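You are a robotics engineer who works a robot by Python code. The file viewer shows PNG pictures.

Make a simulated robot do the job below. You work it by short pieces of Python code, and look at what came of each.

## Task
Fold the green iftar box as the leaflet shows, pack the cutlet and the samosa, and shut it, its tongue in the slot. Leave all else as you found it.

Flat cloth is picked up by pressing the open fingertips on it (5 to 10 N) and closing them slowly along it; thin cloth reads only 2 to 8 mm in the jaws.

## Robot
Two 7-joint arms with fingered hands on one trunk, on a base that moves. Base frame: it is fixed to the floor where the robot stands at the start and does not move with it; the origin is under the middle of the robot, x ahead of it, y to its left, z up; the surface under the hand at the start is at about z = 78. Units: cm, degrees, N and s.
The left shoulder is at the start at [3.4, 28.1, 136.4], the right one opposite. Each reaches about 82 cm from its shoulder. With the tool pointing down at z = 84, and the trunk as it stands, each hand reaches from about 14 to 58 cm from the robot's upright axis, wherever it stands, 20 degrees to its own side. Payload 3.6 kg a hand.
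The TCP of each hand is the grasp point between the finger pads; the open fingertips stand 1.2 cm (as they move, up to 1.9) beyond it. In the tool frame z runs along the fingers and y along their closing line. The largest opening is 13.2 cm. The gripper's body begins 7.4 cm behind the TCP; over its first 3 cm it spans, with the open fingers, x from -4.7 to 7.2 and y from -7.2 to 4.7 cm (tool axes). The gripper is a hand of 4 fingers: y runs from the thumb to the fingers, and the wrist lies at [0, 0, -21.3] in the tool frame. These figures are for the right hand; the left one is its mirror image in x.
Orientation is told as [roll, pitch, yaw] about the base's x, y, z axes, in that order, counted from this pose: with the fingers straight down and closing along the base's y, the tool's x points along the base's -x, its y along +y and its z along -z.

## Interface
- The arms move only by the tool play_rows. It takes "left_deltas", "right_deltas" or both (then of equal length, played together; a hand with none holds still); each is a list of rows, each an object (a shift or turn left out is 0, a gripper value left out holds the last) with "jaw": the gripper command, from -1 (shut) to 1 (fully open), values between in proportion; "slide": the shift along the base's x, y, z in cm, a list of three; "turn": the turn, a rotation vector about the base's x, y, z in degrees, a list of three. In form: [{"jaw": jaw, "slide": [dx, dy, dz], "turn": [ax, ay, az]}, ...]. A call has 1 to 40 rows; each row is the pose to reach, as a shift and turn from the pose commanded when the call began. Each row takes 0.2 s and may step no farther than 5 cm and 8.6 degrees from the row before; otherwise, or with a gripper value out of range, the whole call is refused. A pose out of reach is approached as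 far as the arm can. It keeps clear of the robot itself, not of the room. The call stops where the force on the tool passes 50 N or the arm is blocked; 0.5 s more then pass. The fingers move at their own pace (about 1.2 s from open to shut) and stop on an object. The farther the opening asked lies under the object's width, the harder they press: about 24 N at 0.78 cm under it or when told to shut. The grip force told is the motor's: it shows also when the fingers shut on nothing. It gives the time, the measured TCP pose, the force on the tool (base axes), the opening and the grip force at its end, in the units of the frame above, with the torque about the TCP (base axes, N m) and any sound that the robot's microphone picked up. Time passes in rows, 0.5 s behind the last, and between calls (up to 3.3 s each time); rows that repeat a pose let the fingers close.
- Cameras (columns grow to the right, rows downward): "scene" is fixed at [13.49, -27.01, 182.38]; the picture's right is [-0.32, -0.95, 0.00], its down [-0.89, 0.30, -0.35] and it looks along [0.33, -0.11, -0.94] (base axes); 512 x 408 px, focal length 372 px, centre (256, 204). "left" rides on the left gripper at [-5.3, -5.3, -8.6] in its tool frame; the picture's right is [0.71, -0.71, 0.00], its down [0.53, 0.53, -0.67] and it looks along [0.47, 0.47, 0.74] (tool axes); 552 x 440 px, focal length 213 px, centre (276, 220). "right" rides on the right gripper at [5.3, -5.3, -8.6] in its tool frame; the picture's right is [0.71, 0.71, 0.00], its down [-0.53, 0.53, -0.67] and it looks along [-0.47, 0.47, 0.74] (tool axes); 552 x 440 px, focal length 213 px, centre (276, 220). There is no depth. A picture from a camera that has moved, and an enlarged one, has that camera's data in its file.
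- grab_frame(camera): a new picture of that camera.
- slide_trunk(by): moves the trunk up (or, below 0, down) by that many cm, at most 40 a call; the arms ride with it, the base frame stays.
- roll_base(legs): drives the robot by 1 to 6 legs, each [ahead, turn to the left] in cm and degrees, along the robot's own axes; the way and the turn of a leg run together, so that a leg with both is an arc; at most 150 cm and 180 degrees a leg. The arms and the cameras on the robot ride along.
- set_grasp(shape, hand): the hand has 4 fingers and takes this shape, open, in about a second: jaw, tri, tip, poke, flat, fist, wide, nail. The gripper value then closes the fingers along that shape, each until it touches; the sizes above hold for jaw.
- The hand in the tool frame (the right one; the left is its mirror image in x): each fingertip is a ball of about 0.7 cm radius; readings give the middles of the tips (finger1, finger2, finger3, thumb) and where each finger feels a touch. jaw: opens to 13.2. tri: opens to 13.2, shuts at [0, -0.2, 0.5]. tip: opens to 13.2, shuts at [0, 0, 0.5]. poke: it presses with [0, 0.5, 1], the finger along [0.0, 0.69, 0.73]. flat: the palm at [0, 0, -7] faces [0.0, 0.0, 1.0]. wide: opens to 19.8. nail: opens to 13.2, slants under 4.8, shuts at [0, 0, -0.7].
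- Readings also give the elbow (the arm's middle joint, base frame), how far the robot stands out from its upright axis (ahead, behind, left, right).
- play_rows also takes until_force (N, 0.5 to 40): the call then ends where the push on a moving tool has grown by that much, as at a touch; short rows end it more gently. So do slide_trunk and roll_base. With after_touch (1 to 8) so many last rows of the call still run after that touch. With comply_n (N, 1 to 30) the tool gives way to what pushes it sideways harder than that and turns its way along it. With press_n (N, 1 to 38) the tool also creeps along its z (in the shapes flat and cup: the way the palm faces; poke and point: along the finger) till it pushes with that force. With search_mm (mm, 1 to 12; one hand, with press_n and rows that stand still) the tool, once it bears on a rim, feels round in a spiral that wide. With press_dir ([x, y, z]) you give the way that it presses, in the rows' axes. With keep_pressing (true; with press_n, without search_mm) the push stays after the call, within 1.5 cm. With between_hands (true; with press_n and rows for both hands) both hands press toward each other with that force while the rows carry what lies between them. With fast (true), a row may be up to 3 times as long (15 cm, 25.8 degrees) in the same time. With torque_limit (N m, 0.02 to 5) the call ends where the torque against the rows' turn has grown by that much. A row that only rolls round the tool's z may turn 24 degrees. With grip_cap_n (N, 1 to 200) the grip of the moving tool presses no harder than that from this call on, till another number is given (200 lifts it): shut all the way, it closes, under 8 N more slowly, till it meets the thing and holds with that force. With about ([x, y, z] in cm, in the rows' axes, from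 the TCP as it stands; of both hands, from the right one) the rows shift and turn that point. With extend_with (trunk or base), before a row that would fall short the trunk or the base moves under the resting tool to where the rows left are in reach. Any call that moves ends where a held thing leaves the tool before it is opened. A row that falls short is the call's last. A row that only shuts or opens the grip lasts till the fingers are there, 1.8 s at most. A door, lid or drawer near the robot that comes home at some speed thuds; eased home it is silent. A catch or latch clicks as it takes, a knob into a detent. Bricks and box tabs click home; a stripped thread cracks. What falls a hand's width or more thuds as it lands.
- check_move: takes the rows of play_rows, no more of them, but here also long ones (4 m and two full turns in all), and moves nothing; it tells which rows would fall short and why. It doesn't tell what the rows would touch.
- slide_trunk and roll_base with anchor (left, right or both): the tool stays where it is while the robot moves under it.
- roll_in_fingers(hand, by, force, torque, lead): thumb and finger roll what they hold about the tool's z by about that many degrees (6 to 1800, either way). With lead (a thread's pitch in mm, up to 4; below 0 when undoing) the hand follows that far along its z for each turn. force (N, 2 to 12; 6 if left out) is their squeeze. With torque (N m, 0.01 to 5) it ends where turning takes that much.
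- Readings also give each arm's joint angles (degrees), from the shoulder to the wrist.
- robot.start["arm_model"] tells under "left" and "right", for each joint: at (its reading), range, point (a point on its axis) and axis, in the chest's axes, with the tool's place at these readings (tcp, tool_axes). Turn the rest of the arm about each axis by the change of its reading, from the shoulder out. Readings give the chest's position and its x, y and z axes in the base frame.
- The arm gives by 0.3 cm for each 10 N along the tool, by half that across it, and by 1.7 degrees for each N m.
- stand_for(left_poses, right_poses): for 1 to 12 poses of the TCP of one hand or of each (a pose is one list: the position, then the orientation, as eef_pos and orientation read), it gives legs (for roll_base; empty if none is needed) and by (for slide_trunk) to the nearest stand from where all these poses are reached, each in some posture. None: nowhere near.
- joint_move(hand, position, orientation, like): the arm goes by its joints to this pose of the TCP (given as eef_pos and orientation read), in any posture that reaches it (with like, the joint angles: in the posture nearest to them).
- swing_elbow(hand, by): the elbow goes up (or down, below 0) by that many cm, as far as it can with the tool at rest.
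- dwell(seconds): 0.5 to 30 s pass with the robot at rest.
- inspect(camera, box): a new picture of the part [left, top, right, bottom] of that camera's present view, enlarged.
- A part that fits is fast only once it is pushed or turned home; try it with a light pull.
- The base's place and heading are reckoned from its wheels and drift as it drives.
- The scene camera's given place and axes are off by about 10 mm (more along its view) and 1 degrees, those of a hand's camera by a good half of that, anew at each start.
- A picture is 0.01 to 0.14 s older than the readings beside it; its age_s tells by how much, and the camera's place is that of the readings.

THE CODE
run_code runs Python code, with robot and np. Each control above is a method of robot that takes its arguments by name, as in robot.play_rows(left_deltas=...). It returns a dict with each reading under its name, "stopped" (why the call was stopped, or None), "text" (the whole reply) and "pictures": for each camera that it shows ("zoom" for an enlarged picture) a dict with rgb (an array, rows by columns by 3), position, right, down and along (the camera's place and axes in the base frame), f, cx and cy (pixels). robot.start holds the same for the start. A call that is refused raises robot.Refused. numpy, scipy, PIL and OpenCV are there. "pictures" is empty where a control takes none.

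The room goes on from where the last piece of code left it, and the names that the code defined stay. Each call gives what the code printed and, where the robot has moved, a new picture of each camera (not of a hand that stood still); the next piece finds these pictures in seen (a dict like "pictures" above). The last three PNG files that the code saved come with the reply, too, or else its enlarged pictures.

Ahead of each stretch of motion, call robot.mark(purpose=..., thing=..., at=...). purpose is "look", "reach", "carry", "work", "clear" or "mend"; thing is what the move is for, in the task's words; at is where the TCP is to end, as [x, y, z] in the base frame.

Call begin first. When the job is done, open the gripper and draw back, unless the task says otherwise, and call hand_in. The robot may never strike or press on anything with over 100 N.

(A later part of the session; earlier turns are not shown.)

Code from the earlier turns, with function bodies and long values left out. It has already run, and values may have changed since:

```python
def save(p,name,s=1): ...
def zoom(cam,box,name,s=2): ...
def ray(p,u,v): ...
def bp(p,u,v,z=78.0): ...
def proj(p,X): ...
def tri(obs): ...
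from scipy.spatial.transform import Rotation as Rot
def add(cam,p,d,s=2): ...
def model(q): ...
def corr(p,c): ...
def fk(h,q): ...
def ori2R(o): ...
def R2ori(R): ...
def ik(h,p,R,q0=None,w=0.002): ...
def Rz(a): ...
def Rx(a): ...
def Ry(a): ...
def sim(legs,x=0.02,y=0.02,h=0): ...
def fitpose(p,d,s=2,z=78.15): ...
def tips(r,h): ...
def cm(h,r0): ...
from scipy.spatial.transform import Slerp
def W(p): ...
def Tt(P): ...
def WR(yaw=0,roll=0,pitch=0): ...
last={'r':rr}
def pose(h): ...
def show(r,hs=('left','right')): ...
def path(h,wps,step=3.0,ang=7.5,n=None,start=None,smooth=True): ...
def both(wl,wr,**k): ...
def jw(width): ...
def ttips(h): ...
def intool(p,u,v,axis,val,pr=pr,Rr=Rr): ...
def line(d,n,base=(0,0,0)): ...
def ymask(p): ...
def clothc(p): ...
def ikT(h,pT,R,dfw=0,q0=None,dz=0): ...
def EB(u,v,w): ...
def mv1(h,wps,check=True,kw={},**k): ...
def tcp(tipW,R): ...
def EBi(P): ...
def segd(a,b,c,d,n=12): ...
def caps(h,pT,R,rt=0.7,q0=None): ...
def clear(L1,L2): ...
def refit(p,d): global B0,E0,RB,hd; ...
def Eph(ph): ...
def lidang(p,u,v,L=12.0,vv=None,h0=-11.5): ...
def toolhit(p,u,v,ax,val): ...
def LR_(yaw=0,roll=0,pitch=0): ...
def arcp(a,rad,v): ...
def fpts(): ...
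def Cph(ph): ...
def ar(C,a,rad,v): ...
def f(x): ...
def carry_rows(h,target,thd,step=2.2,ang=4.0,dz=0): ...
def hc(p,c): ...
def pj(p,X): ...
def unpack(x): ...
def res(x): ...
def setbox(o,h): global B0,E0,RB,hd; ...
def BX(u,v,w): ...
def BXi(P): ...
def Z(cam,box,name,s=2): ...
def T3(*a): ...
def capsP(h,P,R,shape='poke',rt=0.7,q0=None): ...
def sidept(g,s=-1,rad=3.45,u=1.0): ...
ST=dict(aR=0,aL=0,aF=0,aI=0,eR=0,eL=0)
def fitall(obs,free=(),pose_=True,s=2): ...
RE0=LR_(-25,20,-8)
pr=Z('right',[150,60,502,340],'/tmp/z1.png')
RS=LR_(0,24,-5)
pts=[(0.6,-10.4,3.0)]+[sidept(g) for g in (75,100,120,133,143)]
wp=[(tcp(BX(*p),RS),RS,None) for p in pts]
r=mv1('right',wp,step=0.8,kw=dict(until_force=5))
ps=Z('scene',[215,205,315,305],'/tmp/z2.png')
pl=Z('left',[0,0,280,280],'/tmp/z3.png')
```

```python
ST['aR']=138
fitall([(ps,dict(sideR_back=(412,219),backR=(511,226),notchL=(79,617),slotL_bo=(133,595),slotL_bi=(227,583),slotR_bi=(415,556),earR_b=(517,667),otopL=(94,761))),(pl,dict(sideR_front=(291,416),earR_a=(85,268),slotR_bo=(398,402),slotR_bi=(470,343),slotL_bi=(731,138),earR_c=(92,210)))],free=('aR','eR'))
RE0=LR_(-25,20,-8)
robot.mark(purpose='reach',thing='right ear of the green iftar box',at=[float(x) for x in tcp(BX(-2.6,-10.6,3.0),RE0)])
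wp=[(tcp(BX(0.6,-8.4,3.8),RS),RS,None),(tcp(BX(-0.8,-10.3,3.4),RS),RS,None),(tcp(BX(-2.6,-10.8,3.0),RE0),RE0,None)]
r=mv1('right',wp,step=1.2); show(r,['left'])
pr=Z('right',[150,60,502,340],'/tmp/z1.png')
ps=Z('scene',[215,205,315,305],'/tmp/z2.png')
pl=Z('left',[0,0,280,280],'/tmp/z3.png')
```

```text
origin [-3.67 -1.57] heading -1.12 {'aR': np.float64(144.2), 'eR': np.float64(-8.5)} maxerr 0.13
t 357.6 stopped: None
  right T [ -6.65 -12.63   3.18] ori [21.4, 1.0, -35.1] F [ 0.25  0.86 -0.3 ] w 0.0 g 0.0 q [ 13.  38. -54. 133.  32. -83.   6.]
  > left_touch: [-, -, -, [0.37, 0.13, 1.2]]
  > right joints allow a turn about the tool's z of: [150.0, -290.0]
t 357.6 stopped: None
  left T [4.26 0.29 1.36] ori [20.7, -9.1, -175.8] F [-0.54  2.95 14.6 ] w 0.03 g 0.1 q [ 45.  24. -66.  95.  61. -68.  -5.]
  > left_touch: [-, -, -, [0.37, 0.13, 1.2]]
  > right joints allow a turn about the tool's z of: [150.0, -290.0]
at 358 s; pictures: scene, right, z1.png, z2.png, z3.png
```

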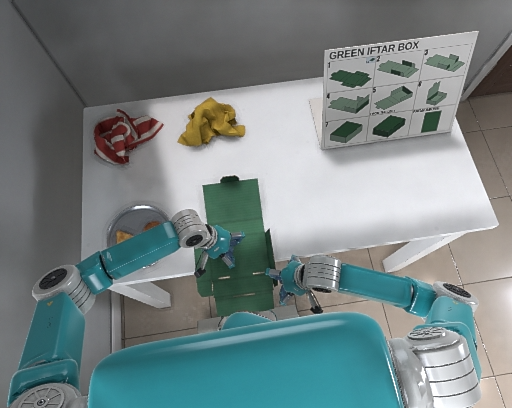

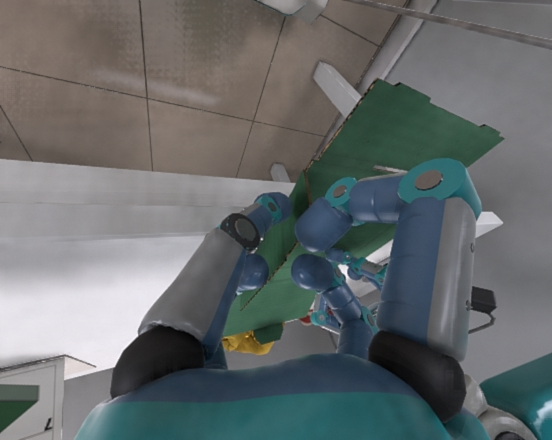

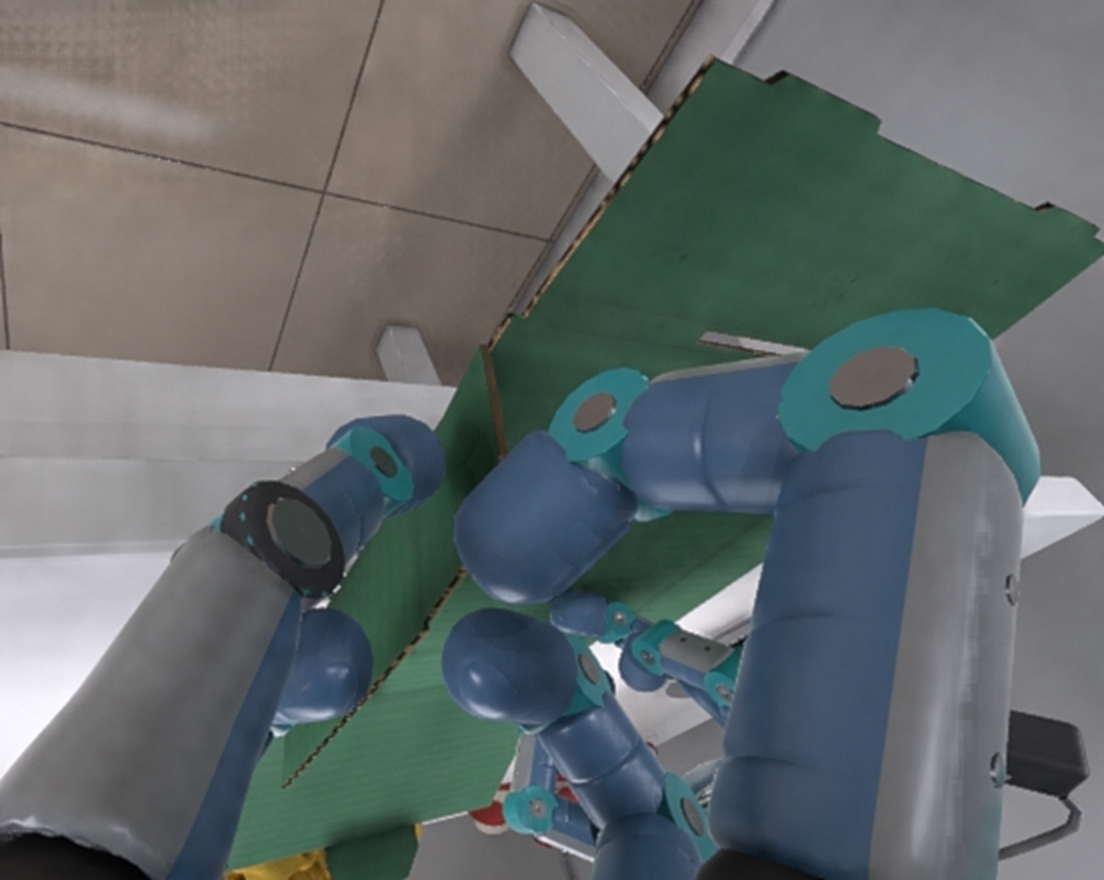

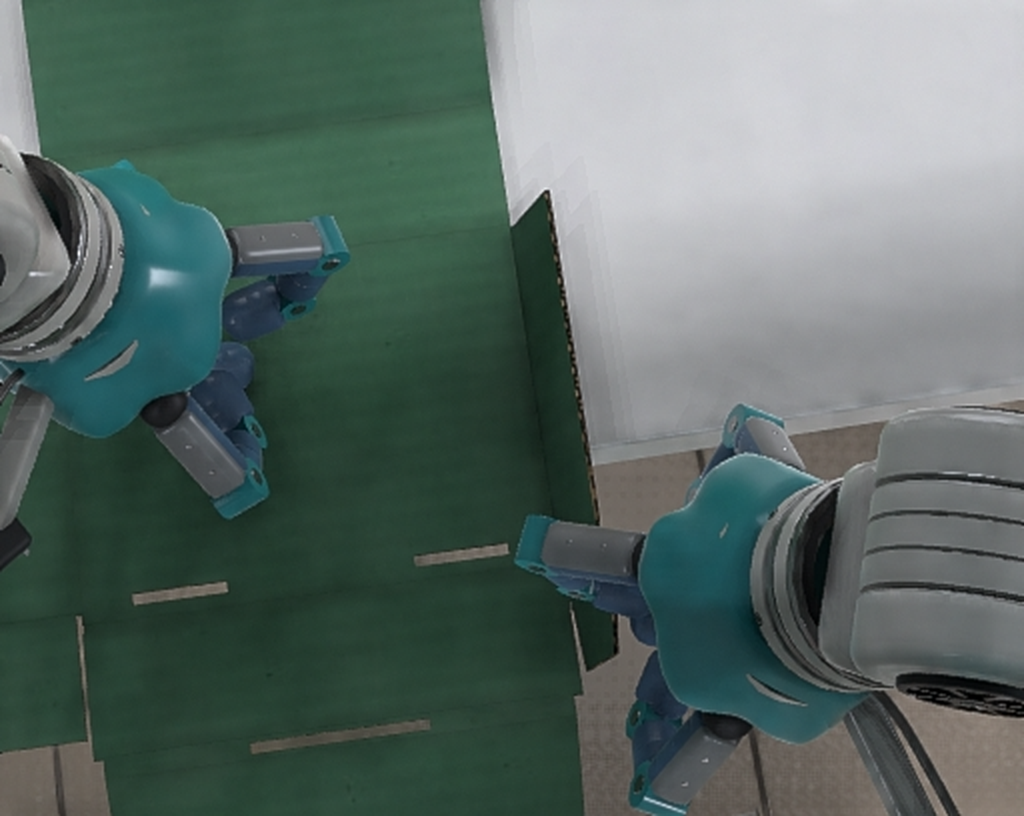

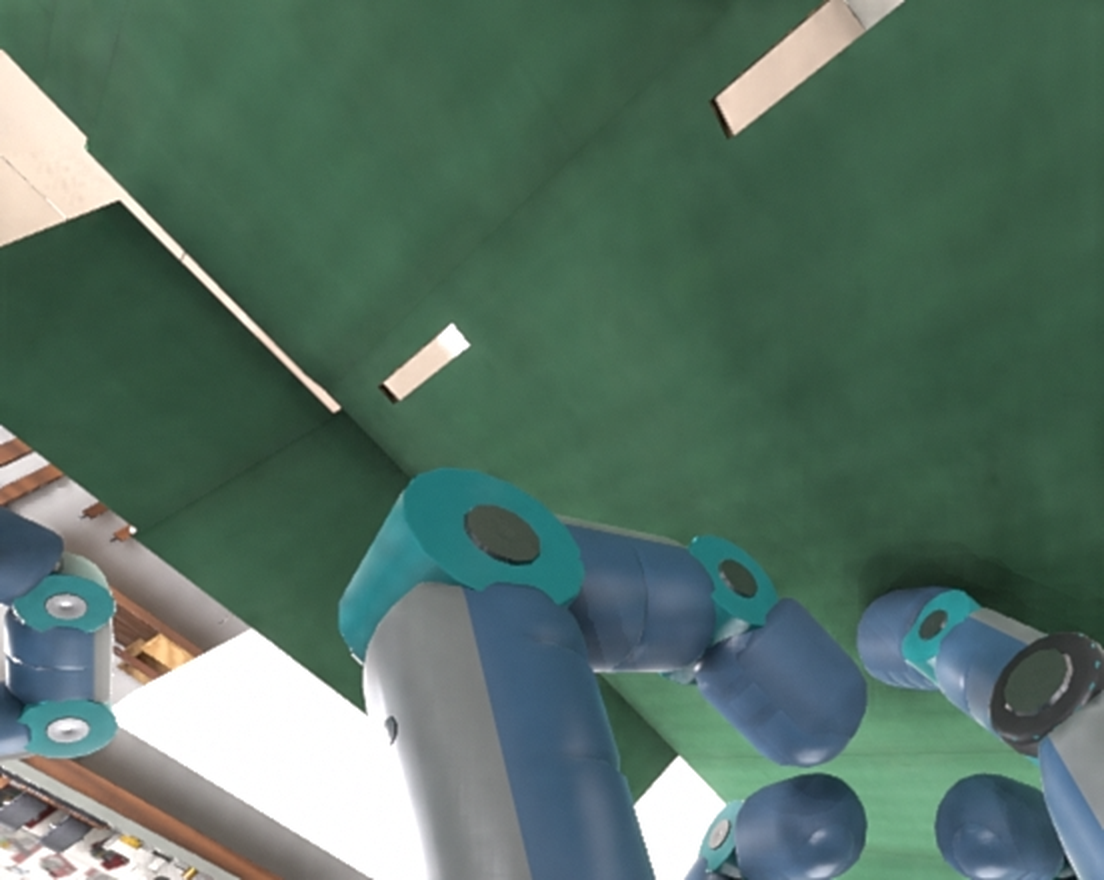

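```python
ST['aR']=73
fitall([(ps,dict(sideR_back=(547,189),backR=(511,226),notchL=(79,617),slotL_bo=(133,595),slotL_bi=(227,583),slotR_bi=(415,556),slotR_bo=(507,544),earR_b=(617,653),otopL=(94,761))),(pl,dict(sideR_front=(133,535),notchR=(340,410),slotR_bo=(396,403),slotR_bi=(470,344),slotL_bi=(731,138),earR_c=(120,201),backR=(679,755))),(pr,dict(sideR_back=(283,786)))],free=('aR','eR'))
RHR=LR_(-15,21,4); holdR=tcp(BX(8.2,-1.8,0.88),RHR)
RSL=LR_(-180,-26,-5)
pL,RLc=pose('left');pR,RRc=pose('right')
wl=[(pL+[0,0,2.0],RLc,None),(tcp(BX(3.5,9,4.2),RSL),RSL,None),(tcp(BX(1.1,14.0,2.4),RSL),RSL,None),(tcp(BX(1.1,14.1,-0.9),RSL),RSL,None)]
wr=[(pR+[0,0,3.2],RRc,None),(tcp(BX(3,-6.5,7.0),RHR),RHR,None),(holdR+[0,0,3.5],RHR,None),(holdR+[0,0,0.4],RHR,None)]
b=both(wl,wr,step=2.4)
def sweep(b,shapes=('poke','poke')):
    pl_,Rl_=pose('left');pr_,Rr_=pose('right');out=[]
    n=len(b.get('left_deltas',b.get('right_deltas')))
    for i in range(n):
        Ls=[]
        for h,p0,R0_,sh in (('left',pl_,Rl_,shapes[0]),('right',pr_,Rr_,shapes[1])):
            rw=b[h+'_deltas'][i] if h+'_deltas' in b else {}
            Ls.append(capsP(h,p0+rw.get('slide',[0,0,0]),Rot.from_rotvec(rw.get('turn',[0,0,0]),degrees=True).as_matrix()@R0_,shape=sh)[0])
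        out.append(clear(*Ls))
    return min(out)
print(sweep(b))
robot.mark(purpose='reach',thing='left side wall of the green iftar box',at=[float(x) for x in wl[-1][0]])
c=robot.check_move(**b)['text'].split('\n')[0]; print(len(b['left_deltas']),c)
if 'every row' in c:
    r=robot.play_rows(**b); show(r)
    r=robot.play_rows(right_deltas=[{'slide':[0,0,-0.3*min(i+1,2)]} for i in range(5)],press_n=15,press_dir=[0,0,-1],keep_pressing=True); show(r)
    print(BXi(tips(r,'left')[3]),BXi(tips(r,'right')[3]))
    ps=Z('scene',[185,205,305,315],'/tmp/z2.png')
    pr=Z('right',[272,0,552,280],'/tmp/z1.png')
```

```text
origin [-3.67 -1.61] heading -1.16 {'aR': np.float64(76.0), 'eR': np.float64(-3.6)} maxerr 0.13
(np.float64(6.46), 'f11', 'f11')
9 every row is in reach
t 360.4 stopped: None
  left T [-2.3  12.88 -1.18] ori [25.5, 4.5, 168.7] F [-0.38 -1.8  -0.8 ] w 0.03 g 0.2 q [ 31.  50. -71. 118.  49. -54. -21.]
  right T [ 4.23 -3.65  1.82] ori [19.3, 9.3, -25.5] F [ 0.34 -0.75  0.5 ] w 0.0 g 0.0 q [ 35.  22. -52.  98.  53. -81. -10.]
  > left joints allow a turn about the tool's z of: [270.0, -260.0]
  > right joints allow a turn about the tool's z of: [160.0, -180.0]
t 361.9 stopped: None
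  left T [-2.34 12.87 -1.16] ori [25.5, 4.6, 168.7] F [-0.33  0.14 -0.8 ] w 0.03 g 0.0 q [ 31.  50. -71. 118.  49. -54. -21.]
  right T [ 4.25 -3.71  0.47] ori [19.8, 9.1, -25.4] F [-0.45 -2.01 12.9 ] w 0.0 g 0.1 q [ 34.  21. -53.  96.  52. -79. -12.]
  > left_mean force: [-0.07, -0.04, 0.1]
  > right_mean force: [-1.74, -3.1, 11.28]
  > right_touch: [-, -, -, [-0.42, 0.7, 0.53]]
  > right joints allow a turn about the tool's z of: [160.0, -180.0]
[ 1.   14.35 -1.59] [ 8.14 -1.25  0.79]
at 362 s; pictures: scene, right, left, z2.png, z1.png
```

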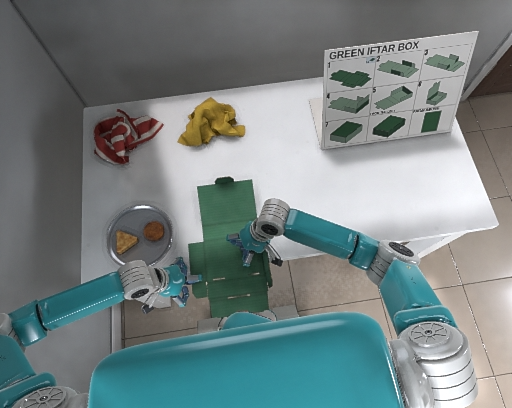

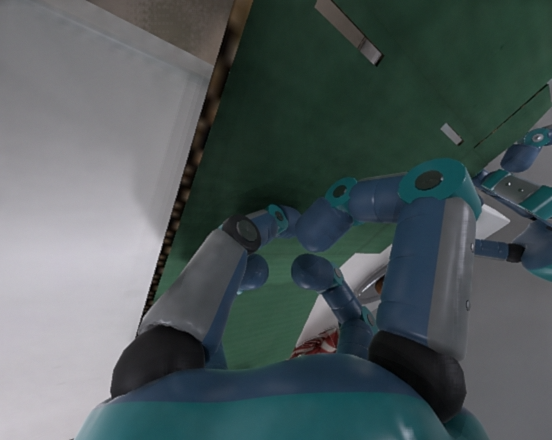

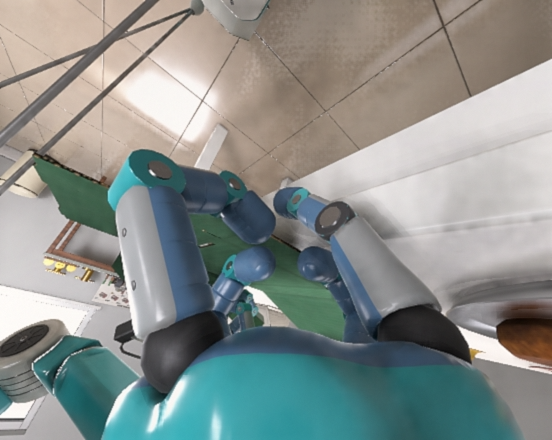

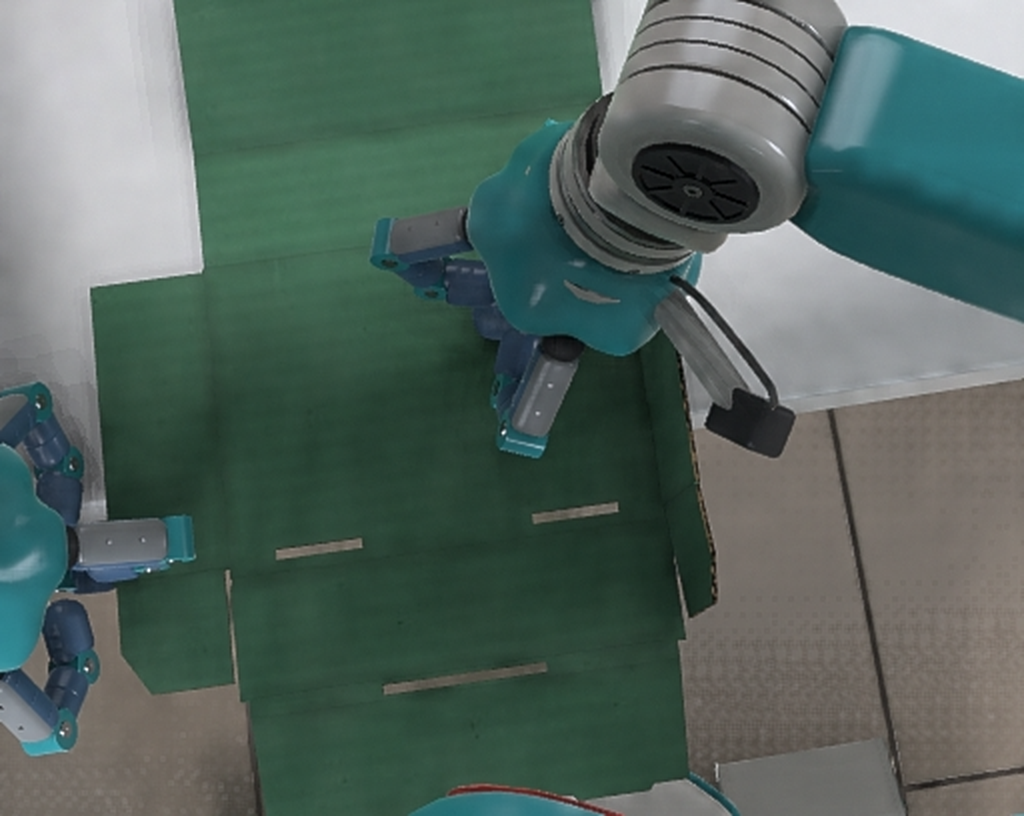

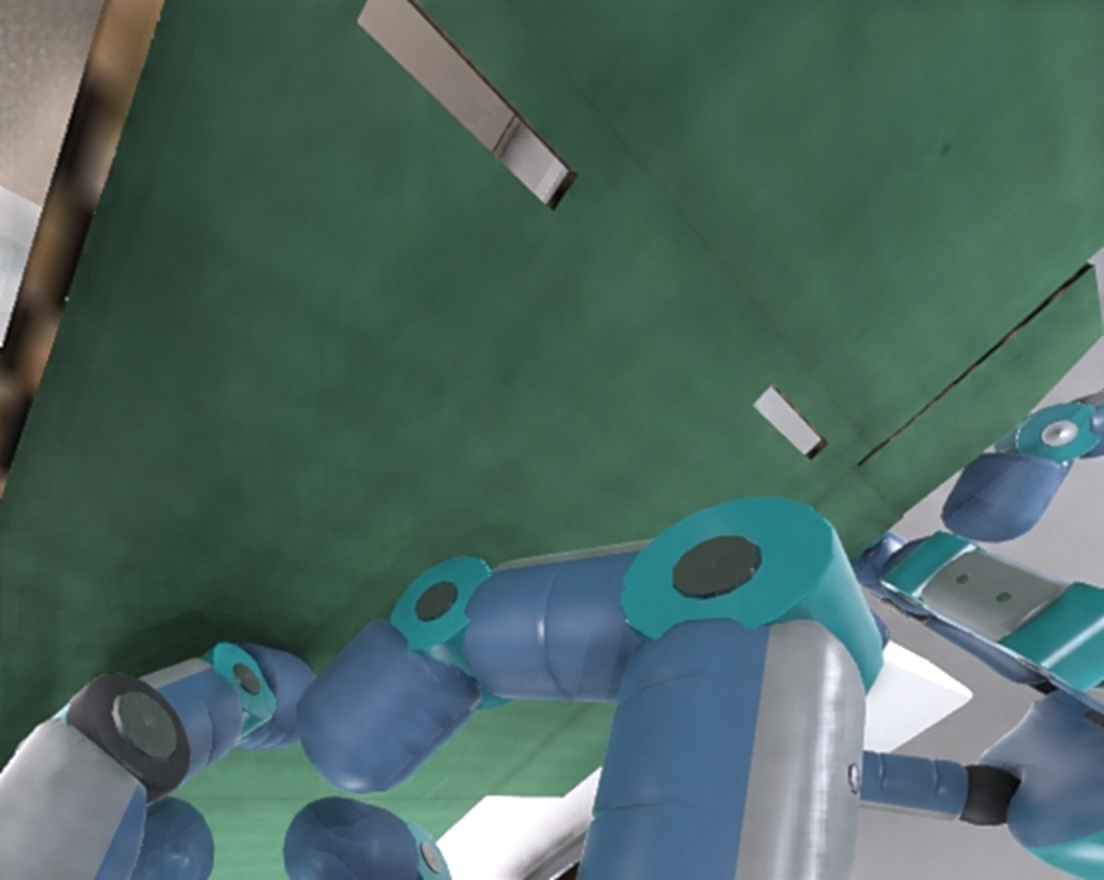

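```python
fitall([(ps,dict(sideL_back=(90,288),backL=(202,272),notchL=(228,571),slotL_bo=(275,549),slotL_bi=(361,538),slotR_bi=(532,513),slotR_bo=(617,502),earL_b=(152,694),earL_a=(121,652),earR_b=(716,601),otopL=(241,702),otopR=(686,639))),(pr,dict(slotR_bo=(358,22),slotR_bi=(553,209),slotL_bi=(754,405),slotL_bo=(812,458),notchL=(860,465)))],free=('aR',))
r=robot.grab_frame(camera='scene')
print(BXi(tips(last['r'],'left')[3]),last['r']['right_fingertips'],BXi(tips(last['r'],'right')[3]))
print([Tt(bp(ps,u/2,v/2,78)).round(2) for u,v in ((95,503),(1000,370))])
```

```text
origin [-3.86 -0.08] heading -1.18 {'aR': np.float64(73.8)} maxerr 0.27
[ 1.21 12.82 -1.59] [[1.9, -0.02, -2.66], [-0.03, 1.93, -2.66], [-1.88, 0.01, -2.76], [0.05, 0.78, -0.06]] [ 8.36 -2.77  0.79]
[array([-0.34, 12.78,  0.  ]), array([ -0.71, -21.78,   0.  ])]
at 362 s; pictures: none, as the robot has not moved
```

```python
RSL=LR_(-180,-25,-5)
pts=[(1.1,11.8,-0.9)]+[sidept(g,1,u=1.1) for g in (0,20,45,70,92,108,120)]
wp=[(tcp(BX(*p),RSL),RSL,None) for p in pts]
print(sweep(dict(left_deltas=path('left',wp,step=0.7))))
robot.mark(purpose='work',thing='fold the left side wall up',at=[float(x) for x in wp[-1][0]])
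r=mv1('left',wp,step=0.7,kw=dict(until_force=5)); show(r,['right'])
print(BXi(tips(r,'left')[3]),r['right_fingertips'])
ps=Z('scene',[185,205,305,315],'/tmp/z2.png')
pr=Z('right',[272,0,552,280],'/tmp/z1.png')
```

```text
(np.float64(6.64), 'f11', 'f01')
t 366.1 stopped: None
  left T [-2.73  6.85  3.21] ori [25.1, 5.2, 168.2] F [0.58 1.83 2.  ] w 0.03 g 0.0 q [ 37.  41. -70. 122.  46. -65. -11.]
  > left_touch: [-, -, -, [-0.43, 0.09, 1.2]]
  > right_touch: [-, -, -, [-0.46, 0.1, 1.31]]
  > left joints allow a turn about the tool's z of: [290.0, -230.0]
t 366.1 stopped: None
  right T [ 4.5  -3.52  1.52] ori [20.1, 9.0, -25.3] F [ 0.63  1.54 14.5 ] w 0.0 g 0.0 q [ 34.  21. -53.  97.  52. -80. -11.]
  > left_touch: [-, -, -, [-0.43, 0.09, 1.2]]
  > right_touch: [-, -, -, [-0.46, 0.1, 1.31]]
  > left joints allow a turn about the tool's z of: [290.0, -230.0]
[1.04 6.58 2.79] [[1.9, -0.02, -2.66], [-0.03, 1.93, -2.66], [-1.88, 0.01, -2.76], [-0.04, 0.0, 0.64]]
at 366 s; pictures: scene, right, left, z2.png, z1.png
```

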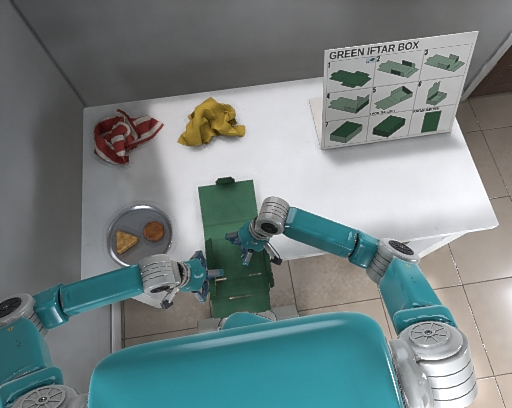

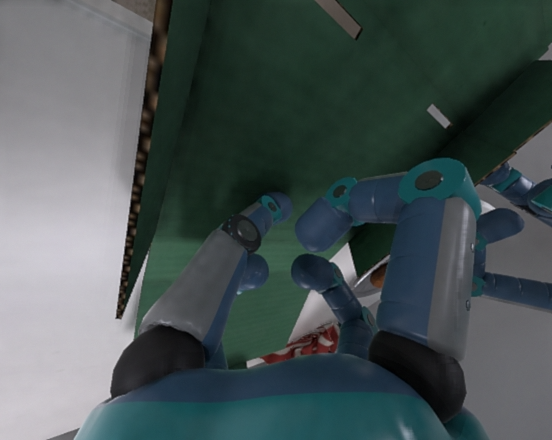

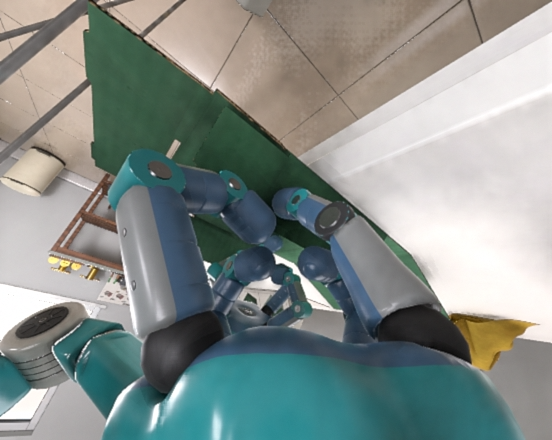

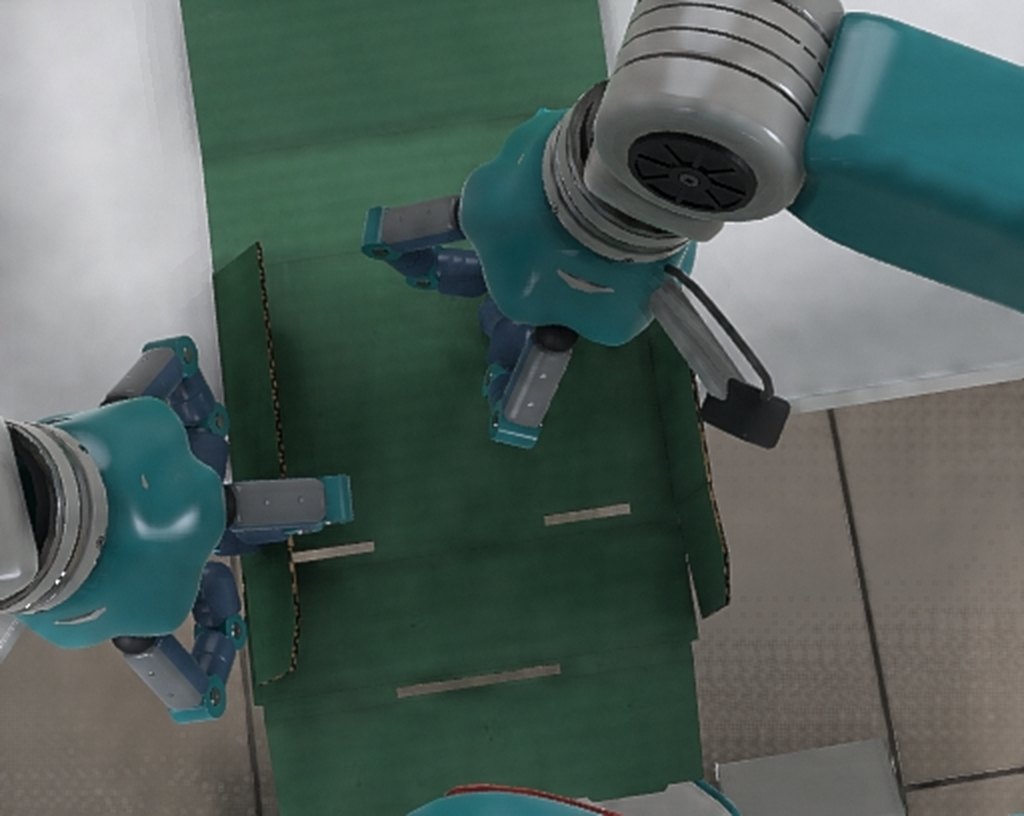

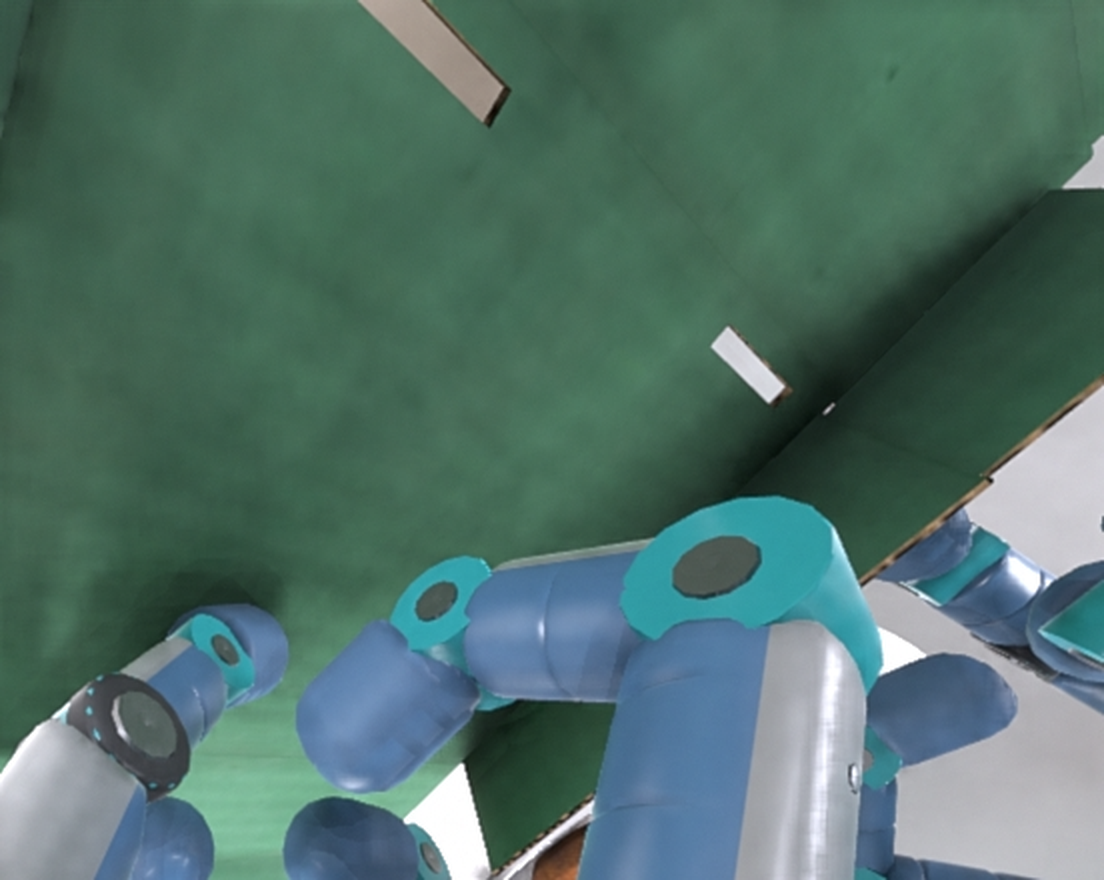

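```python
ST['aL']=128
fitall([(ps,dict(sideL_back=(259,243),backL=(213,273),slotL_bi=(373,542),slotR_bi=(544,516),slotR_bo=(629,504),earL_b=(293,672),earR_b=(729,603),otopL=(254,706),otopR=(698,641))),(pr,dict(slotR_bi=(489,127),slotL_bi=(711,347),slotL_bo=(773,405),sideL_front=(992,481)))],free=('aL','eL'))
t_=BXi(tips(last['r'],'left')[3]); g=np.degrees(np.arctan2(t_[2]-0.08,t_[1]-8.2)); print(t_,g,np.hypot(t_[2]-0.08,t_[1]-8.2))
```

```text
origin [-4.03 -0.55] heading -0.74 {'aL': np.float64(120.8), 'eL': np.float64(3.4)} maxerr 0.25
[1.27 7.04 2.79] 113.1173393678098 2.9446320318273274
at 366 s; pictures: none, as the robot has not moved
```

```python
wp=[(tcp(BX(*sidept(g,1,rad=rd,u=1.2)),RSL),RSL,None) for g,rd in ((120,3.3),(129,3.4))]
r=mv1('left',wp,step=0.35,kw=dict(until_force=3)); print(BXi(tips(r,'left')[3]))
pa=Z('scene',[185,205,305,315],'/tmp/z3.png')
REL0=LR_(-155,-20,-8)
robot.mark(purpose='reach',thing='left ear of the green iftar box',at=[float(x) for x in tcp(BX(-2.6,10.6,3.0),REL0)])
wp=[(tcp(BX(0.6,8.4,3.8),RSL),RSL,None),(tcp(BX(-0.8,10.3,3.4),RSL),RSL,None),(tcp(BX(-2.6,10.8,3.0),REL0),REL0,None)]
r=mv1('left',wp,step=1.2); show(r,['right'])
ps=Z('scene',[185,205,305,315],'/tmp/z2.png')
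pr=Z('right',[272,0,552,280],'/tmp/z1.png')
```

```text
t 367.4 stopped: None
  left T [-2.63  5.9   3.11] ori [25.0, 5.1, 168.6] F [0.73 2.67 1.5 ] w 0.03 g 0.1 q [ 37.  39. -70. 121.  46. -66. -10.]
  > left_touch: [-, -, -, [-0.38, -0.15, 1.31]]
  > right_touch: [-, -, -, [-0.38, 0.11, 1.2]]
  > left joints allow a turn about the tool's z of: [290.0, -220.0]
[1.37 6.27 2.54]
t 370.0 stopped: None
  left T [-6.68 10.34  3.32] ori [21.4, -1.0, -167.8] F [0.08 0.12 0.1 ] w 0.03 g 0.1 q [ 26.  43. -66. 132.  36. -76.  14.]
  > right_touch: [-, -, -, [-0.41, 0.22, 1.11]]
  > left joints allow a turn about the tool's z of: [290.0, -200.0]
t 370.0 stopped: None
  right T [ 4.34 -3.39  1.28] ori [19.9, 9.0, -25.2] F [ 0.81  0.56 14.5 ] w 0.0 g 0.1 q [ 34.  21. -53.  97.  52. -80. -11.]
  > right_touch: [-, -, -, [-0.41, 0.22, 1.11]]
  > left joints allow a turn about the tool's z of: [290.0, -200.0]
at 370 s; pictures: scene, left, z3.png, z2.png, z1.png
```

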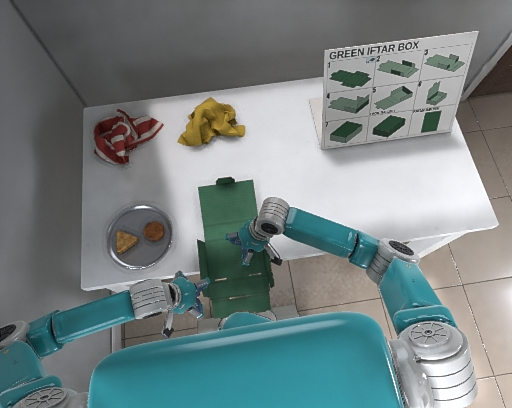

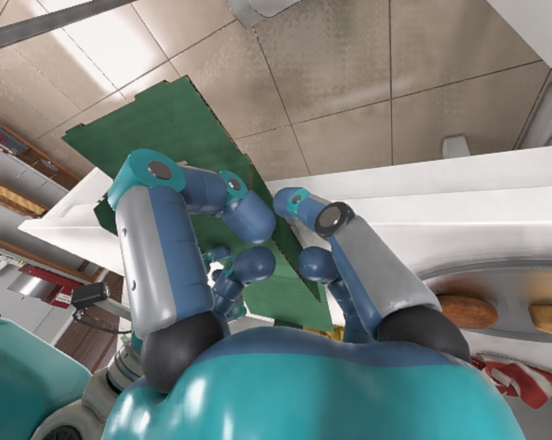

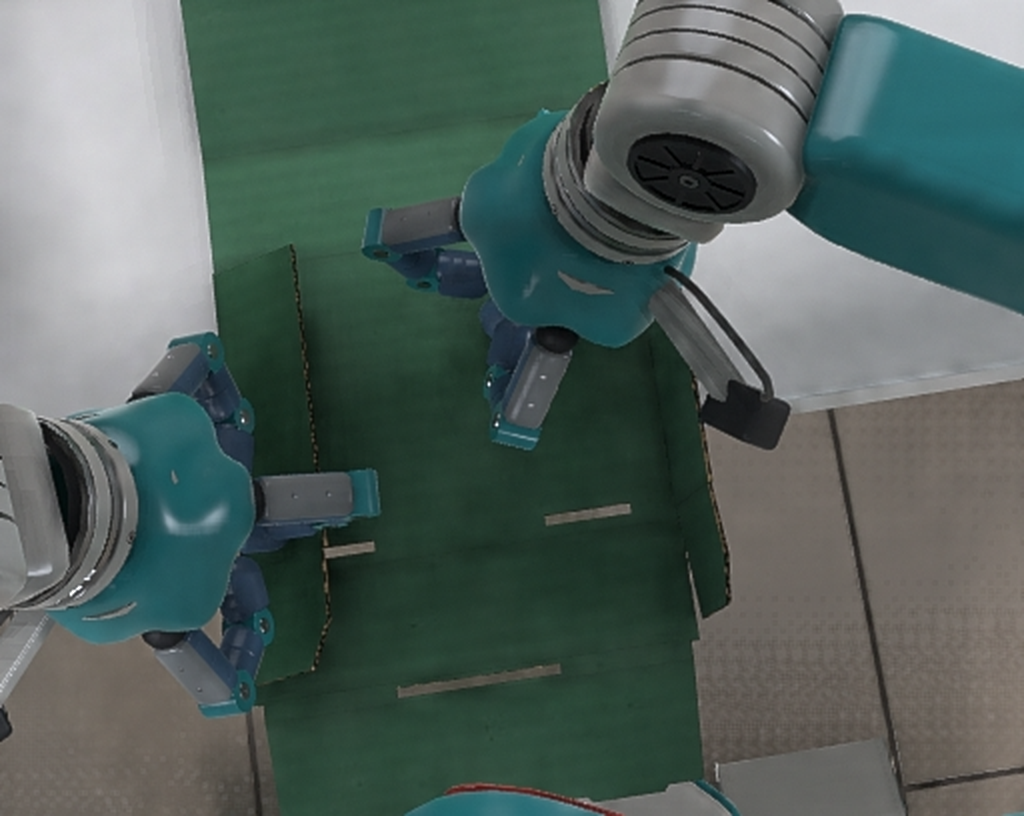

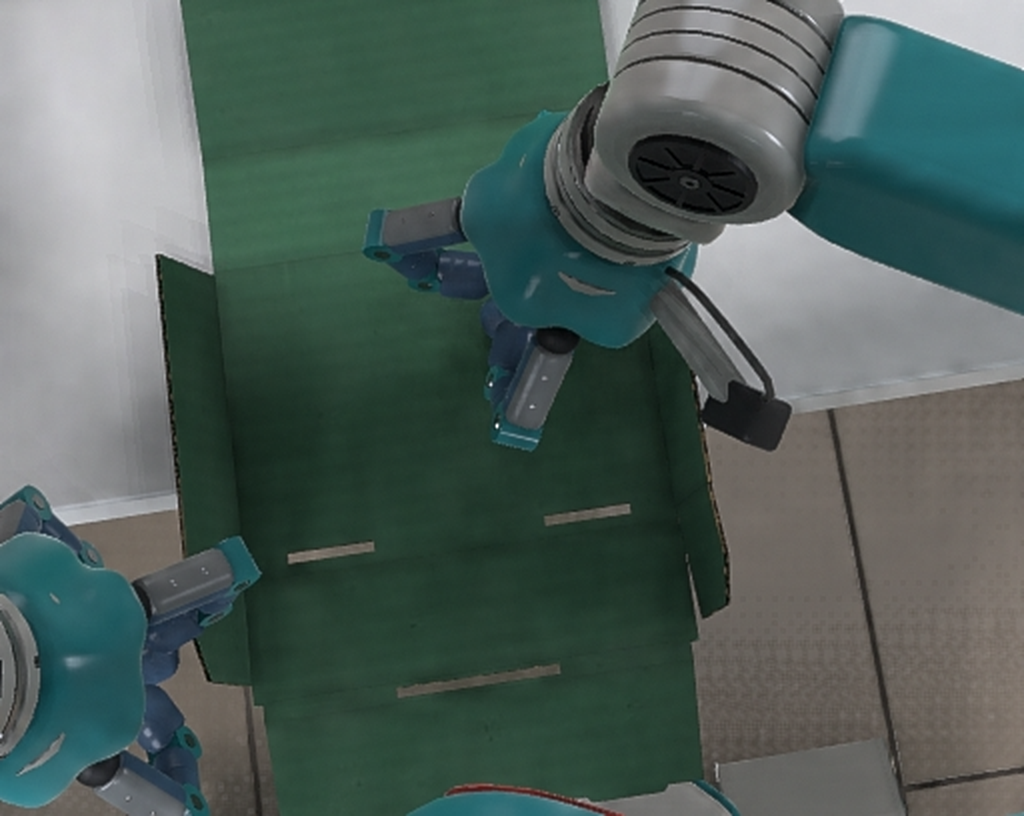

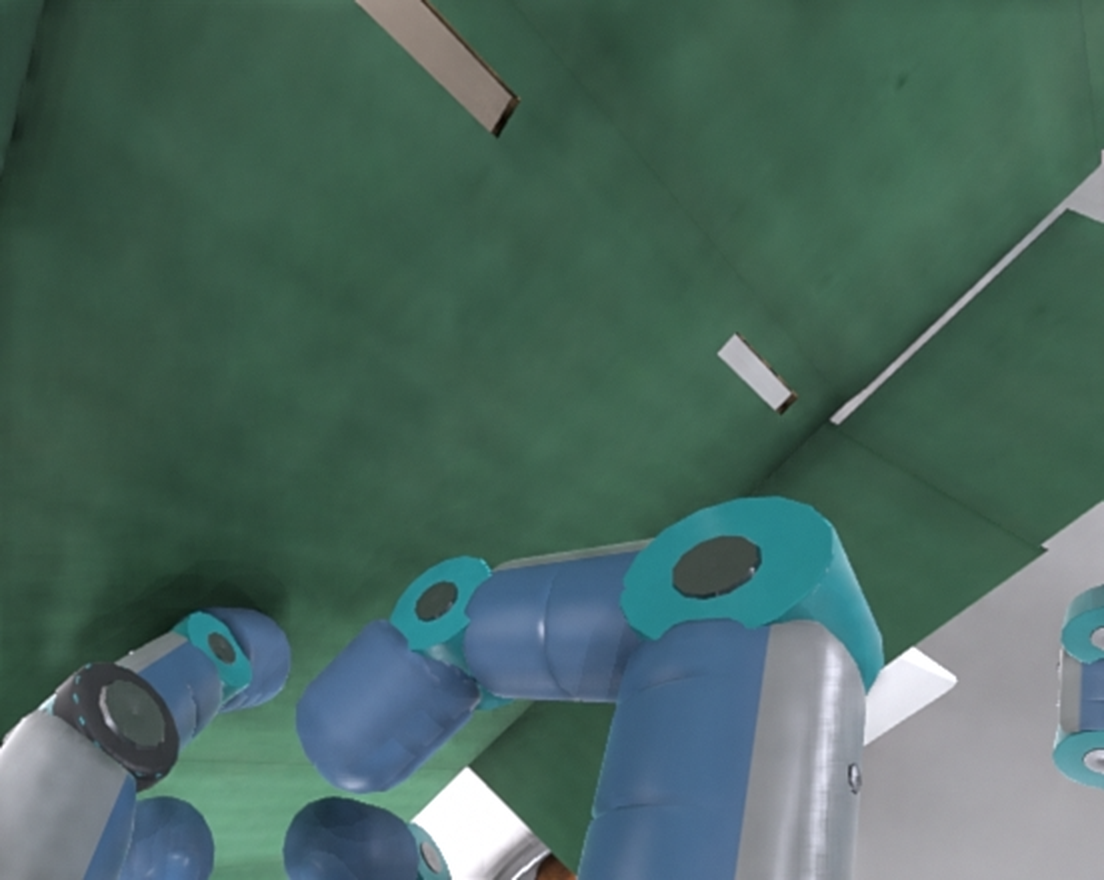

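```python
ST['aL']=73
fitall([(ps,dict(sideL_back=(158,255),backL=(214,274),slotL_bi=(374,542),slotL_bo=(288,553),slotR_bi=(544,516),slotR_bo=(629,504),earL_b=(208,680),earR_b=(729,603),otopL=(254,706),otopR=(698,641))),(pr,dict(slotR_bi=(497,137),slotL_bi=(718,353),slotL_bo=(780,414),sideL_front=(1048,548),notchL=(834,423),earL_c=(1067,210),backL=(469,768)))],free=('aL','eL'))
def earpt(g,al,s,h=2.6,rad=2.95):
    a=np.radians(al);g=np.radians(g)
    return (-rad*np.cos(g), s*(8.2+h*np.cos(a)-rad*np.sin(g)*np.sin(a)), 0.08+h*np.sin(a)+rad*np.sin(g)*np.cos(a))
EAR=((-15,73,0),(5,80,0.15),(30,84,0.35),(55,79,0.55),(78,73,0.75),(100,68,0.9),(113,65,0.97),(125,62,1))
REL1=LR_(-98,-10,-12); sl=Slerp([0,1],Rot.from_matrix([REL0,REL1]))
wp=[(tcp(BX(*earpt(g,al,1)),sl(f).as_matrix()),sl(f).as_matrix(),None) for g,al,f in EAR]
print(sweep(dict(left_deltas=path('left',wp,step=0.7))))
robot.mark(purpose='work',thing='fold the left ear in',at=[float(x) for x in wp[-1][0]])
r=mv1('left',wp,step=0.7,kw=dict(until_force=5)); show(r,['right'])
print(BXi(tips(r,'left')[3]))
ps=Z('scene',[185,205,305,315],'/tmp/z2.png')
pr=Z('right',[272,0,552,280],'/tmp/z1.png')
```

```text
origin [-4.07 -0.51] heading -0.39 {'aL': np.float64(72.1), 'eL': np.float64(-1.6)} maxerr 0.29
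(np.float64(5.13), 'f21', 'f01')
t 374.0 stopped: None
  left T [-2.31  6.85  3.92] ori [13.5, -8.1, -110.7] F [-0.1  -0.02 -0.2 ] w 0.03 g 0.1 q [  18.   21.  -53.  123.   22. -100.   57.]
  > left_touch: [-, -, -, [0.34, 0.29, 1.14]]
  > right_touch: [-, -, -, [-0.32, 0.14, 1.12]]
  > left joints allow a turn about the tool's z of: [340.0, -110.0]
t 374.0 stopped: None
  right T [ 4.33 -3.4   1.31] ori [19.9, 9.0, -25.2] F [ 0.64 -0.19 14.1 ] w 0.0 g 0.0 q [ 34.  21. -53.  97.  52. -80. -11.]
  > left_touch: [-, -, -, [0.34, 0.29, 1.14]]
  > right_touch: [-, -, -, [-0.32, 0.14, 1.12]]
  > left joints allow a turn about the tool's z of: [340.0, -110.0]
[1.8  7.33 3.42]
at 374 s; pictures: scene, left, z2.png, z1.png
```

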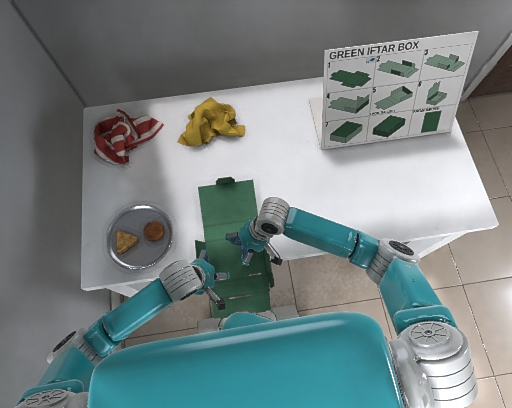

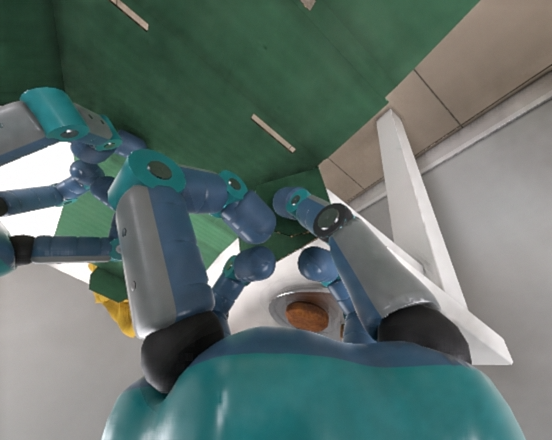

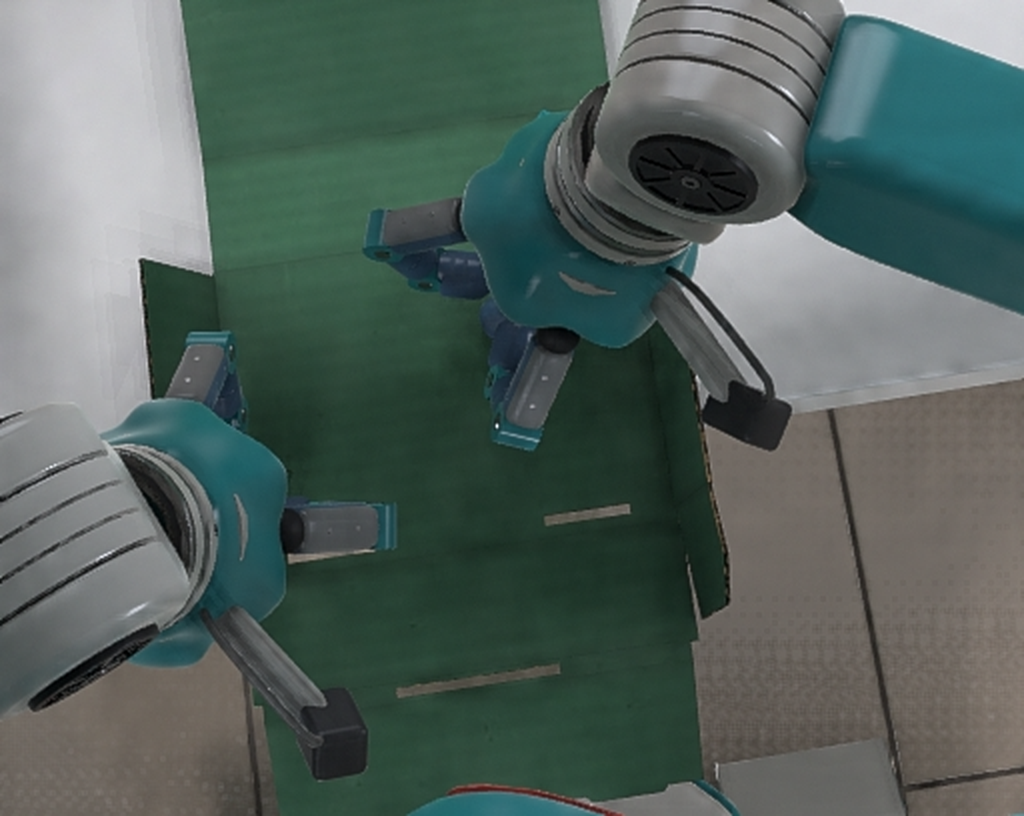

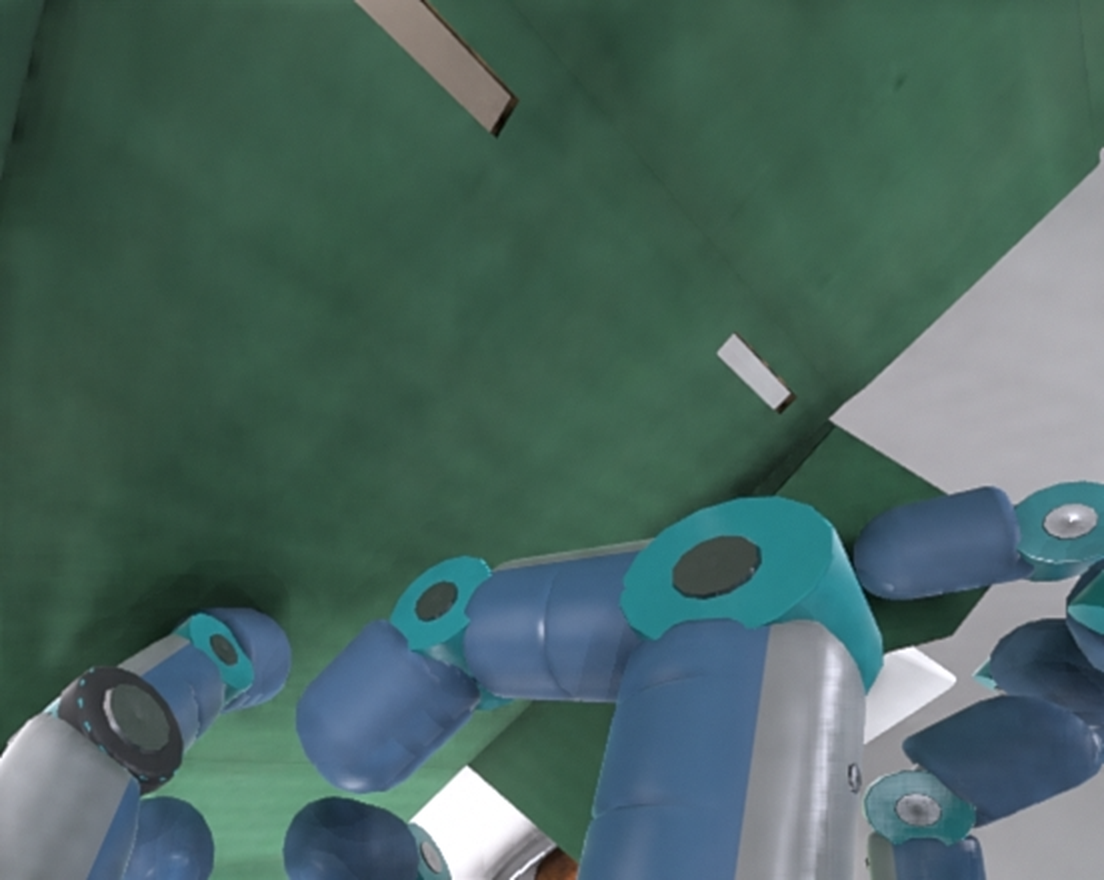

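```python
RHL=LR_(-165,-21,4); hold=tcp(BX(8.2,2.2,0.9),RHL); RE0=LR_(-25,20,-8)
pL,RLc=pose('left');pR,RRc=pose('right'); sl=Slerp([0,1],Rot.from_matrix([RLc,RHL]))
Ra,Rb=sl(0.15).as_matrix(),sl(0.6).as_matrix()
wl=[(tcp(BX(0.2,6.4,4.2),RLc),RLc,None),(tcp(BX(0.2,6.0,7.0),Ra),Ra,None),(tcp(BX(5,4,6.5),Rb),Rb,None),(hold+[0,0,2.8],RHL,None),(hold+[0,0,0.3],RHL,None)]
up=np.array([0,0,0.4])
wr=[(pR+[0,0,4.0],RRc,None),(tcp(BX(4,-8,7.2),RE0),RE0,None),(tcp(BX(-1.5,-11.3,6.0),RE0),RE0,None),(tcp(BX(-2.6,-11.2,3.0),RE0)+up,RE0,None)]
b=both(wl,wr,step=2.2)
print(sweep(b))
robot.mark(purpose='reach',thing='right ear of the green iftar box',at=[float(x) for x in wr[-1][0]])
c=robot.check_move(**b)['text'].split('\n')[0]; print(len(b['left_deltas']),c)
if 'every row' in c:
    r=robot.play_rows(**b); show(r)
    r=robot.play_rows(left_deltas=[{'slide':[0,0,-0.15*min(i+1,2)]} for i in range(5)],press_n=10,press_dir=[0,0,-1],keep_pressing=True); show(r)
    print(BXi(tips(r,'left')[3]),BXi(tips(r,'right')[3]),r['left_fingertips'])
    ps=Z('scene',[185,205,305,315],'/tmp/z2.png')
    pl=Z('left',[0,0,400,280],'/tmp/z1.png')
```

```text
(np.float64(4.01), 'f11', 'f11')
11 every row is in reach
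t 376.7 stopped: None
  left T [3.79 1.92 1.49] ori [19.4, -9.3, -176.5] F [0.47 1.31 0.2 ] w 0.03 g 0.0 q [ 37.  22. -56.  96.  55. -79. -11.]
  right T [ -6.89 -12.32   2.95] ori [21.2, 1.1, -34.1] F [0.22 0.45 0.5 ] w 0.0 g 0.1 q [ 15.  39. -56. 132.  32. -82.   7.]
  > left_touch: [-, -, -, [0.47, -0.03, 1.26]]
  > left joints allow a turn about the tool's z of: [180.0, -180.0]
  > right joints allow a turn about the tool's z of: [160.0, -290.0]
t 378.2 stopped: None
  left T [4.09 1.98 0.9 ] ori [19.7, -9.2, -176.6] F [-0.89  3.19 12.1 ] w 0.03 g 0.2 q [ 37.  22. -56.  96.  55. -78. -11.]
  right T [ -6.93 -12.31   2.99] ori [21.2, 1.1, -34.1] F [ 0.42 -0.63 -0.1 ] w 0.0 g 0.0 q [ 15.  39. -56. 132.  32. -82.   7.]
  > left_mean force: [-0.24, 3.25, 9.36]
  > left_touch: [-, -, -, [0.36, 0.67, 0.97]]
  > right_mean force: [0.05, 0.3, 0.31]
  > left joints allow a turn about the tool's z of: [180.0, -180.0]
[8.32 1.98 0.91] [ -2.76 -11.68   2.5 ] [[-1.97, 0.03, -2.7], [0.0, 1.9, -2.71], [1.86, 0.03, -2.64], [0.03, 0.56, 0.18]]
at 378 s; pictures: scene, right, left, z2.png, z1.png
```

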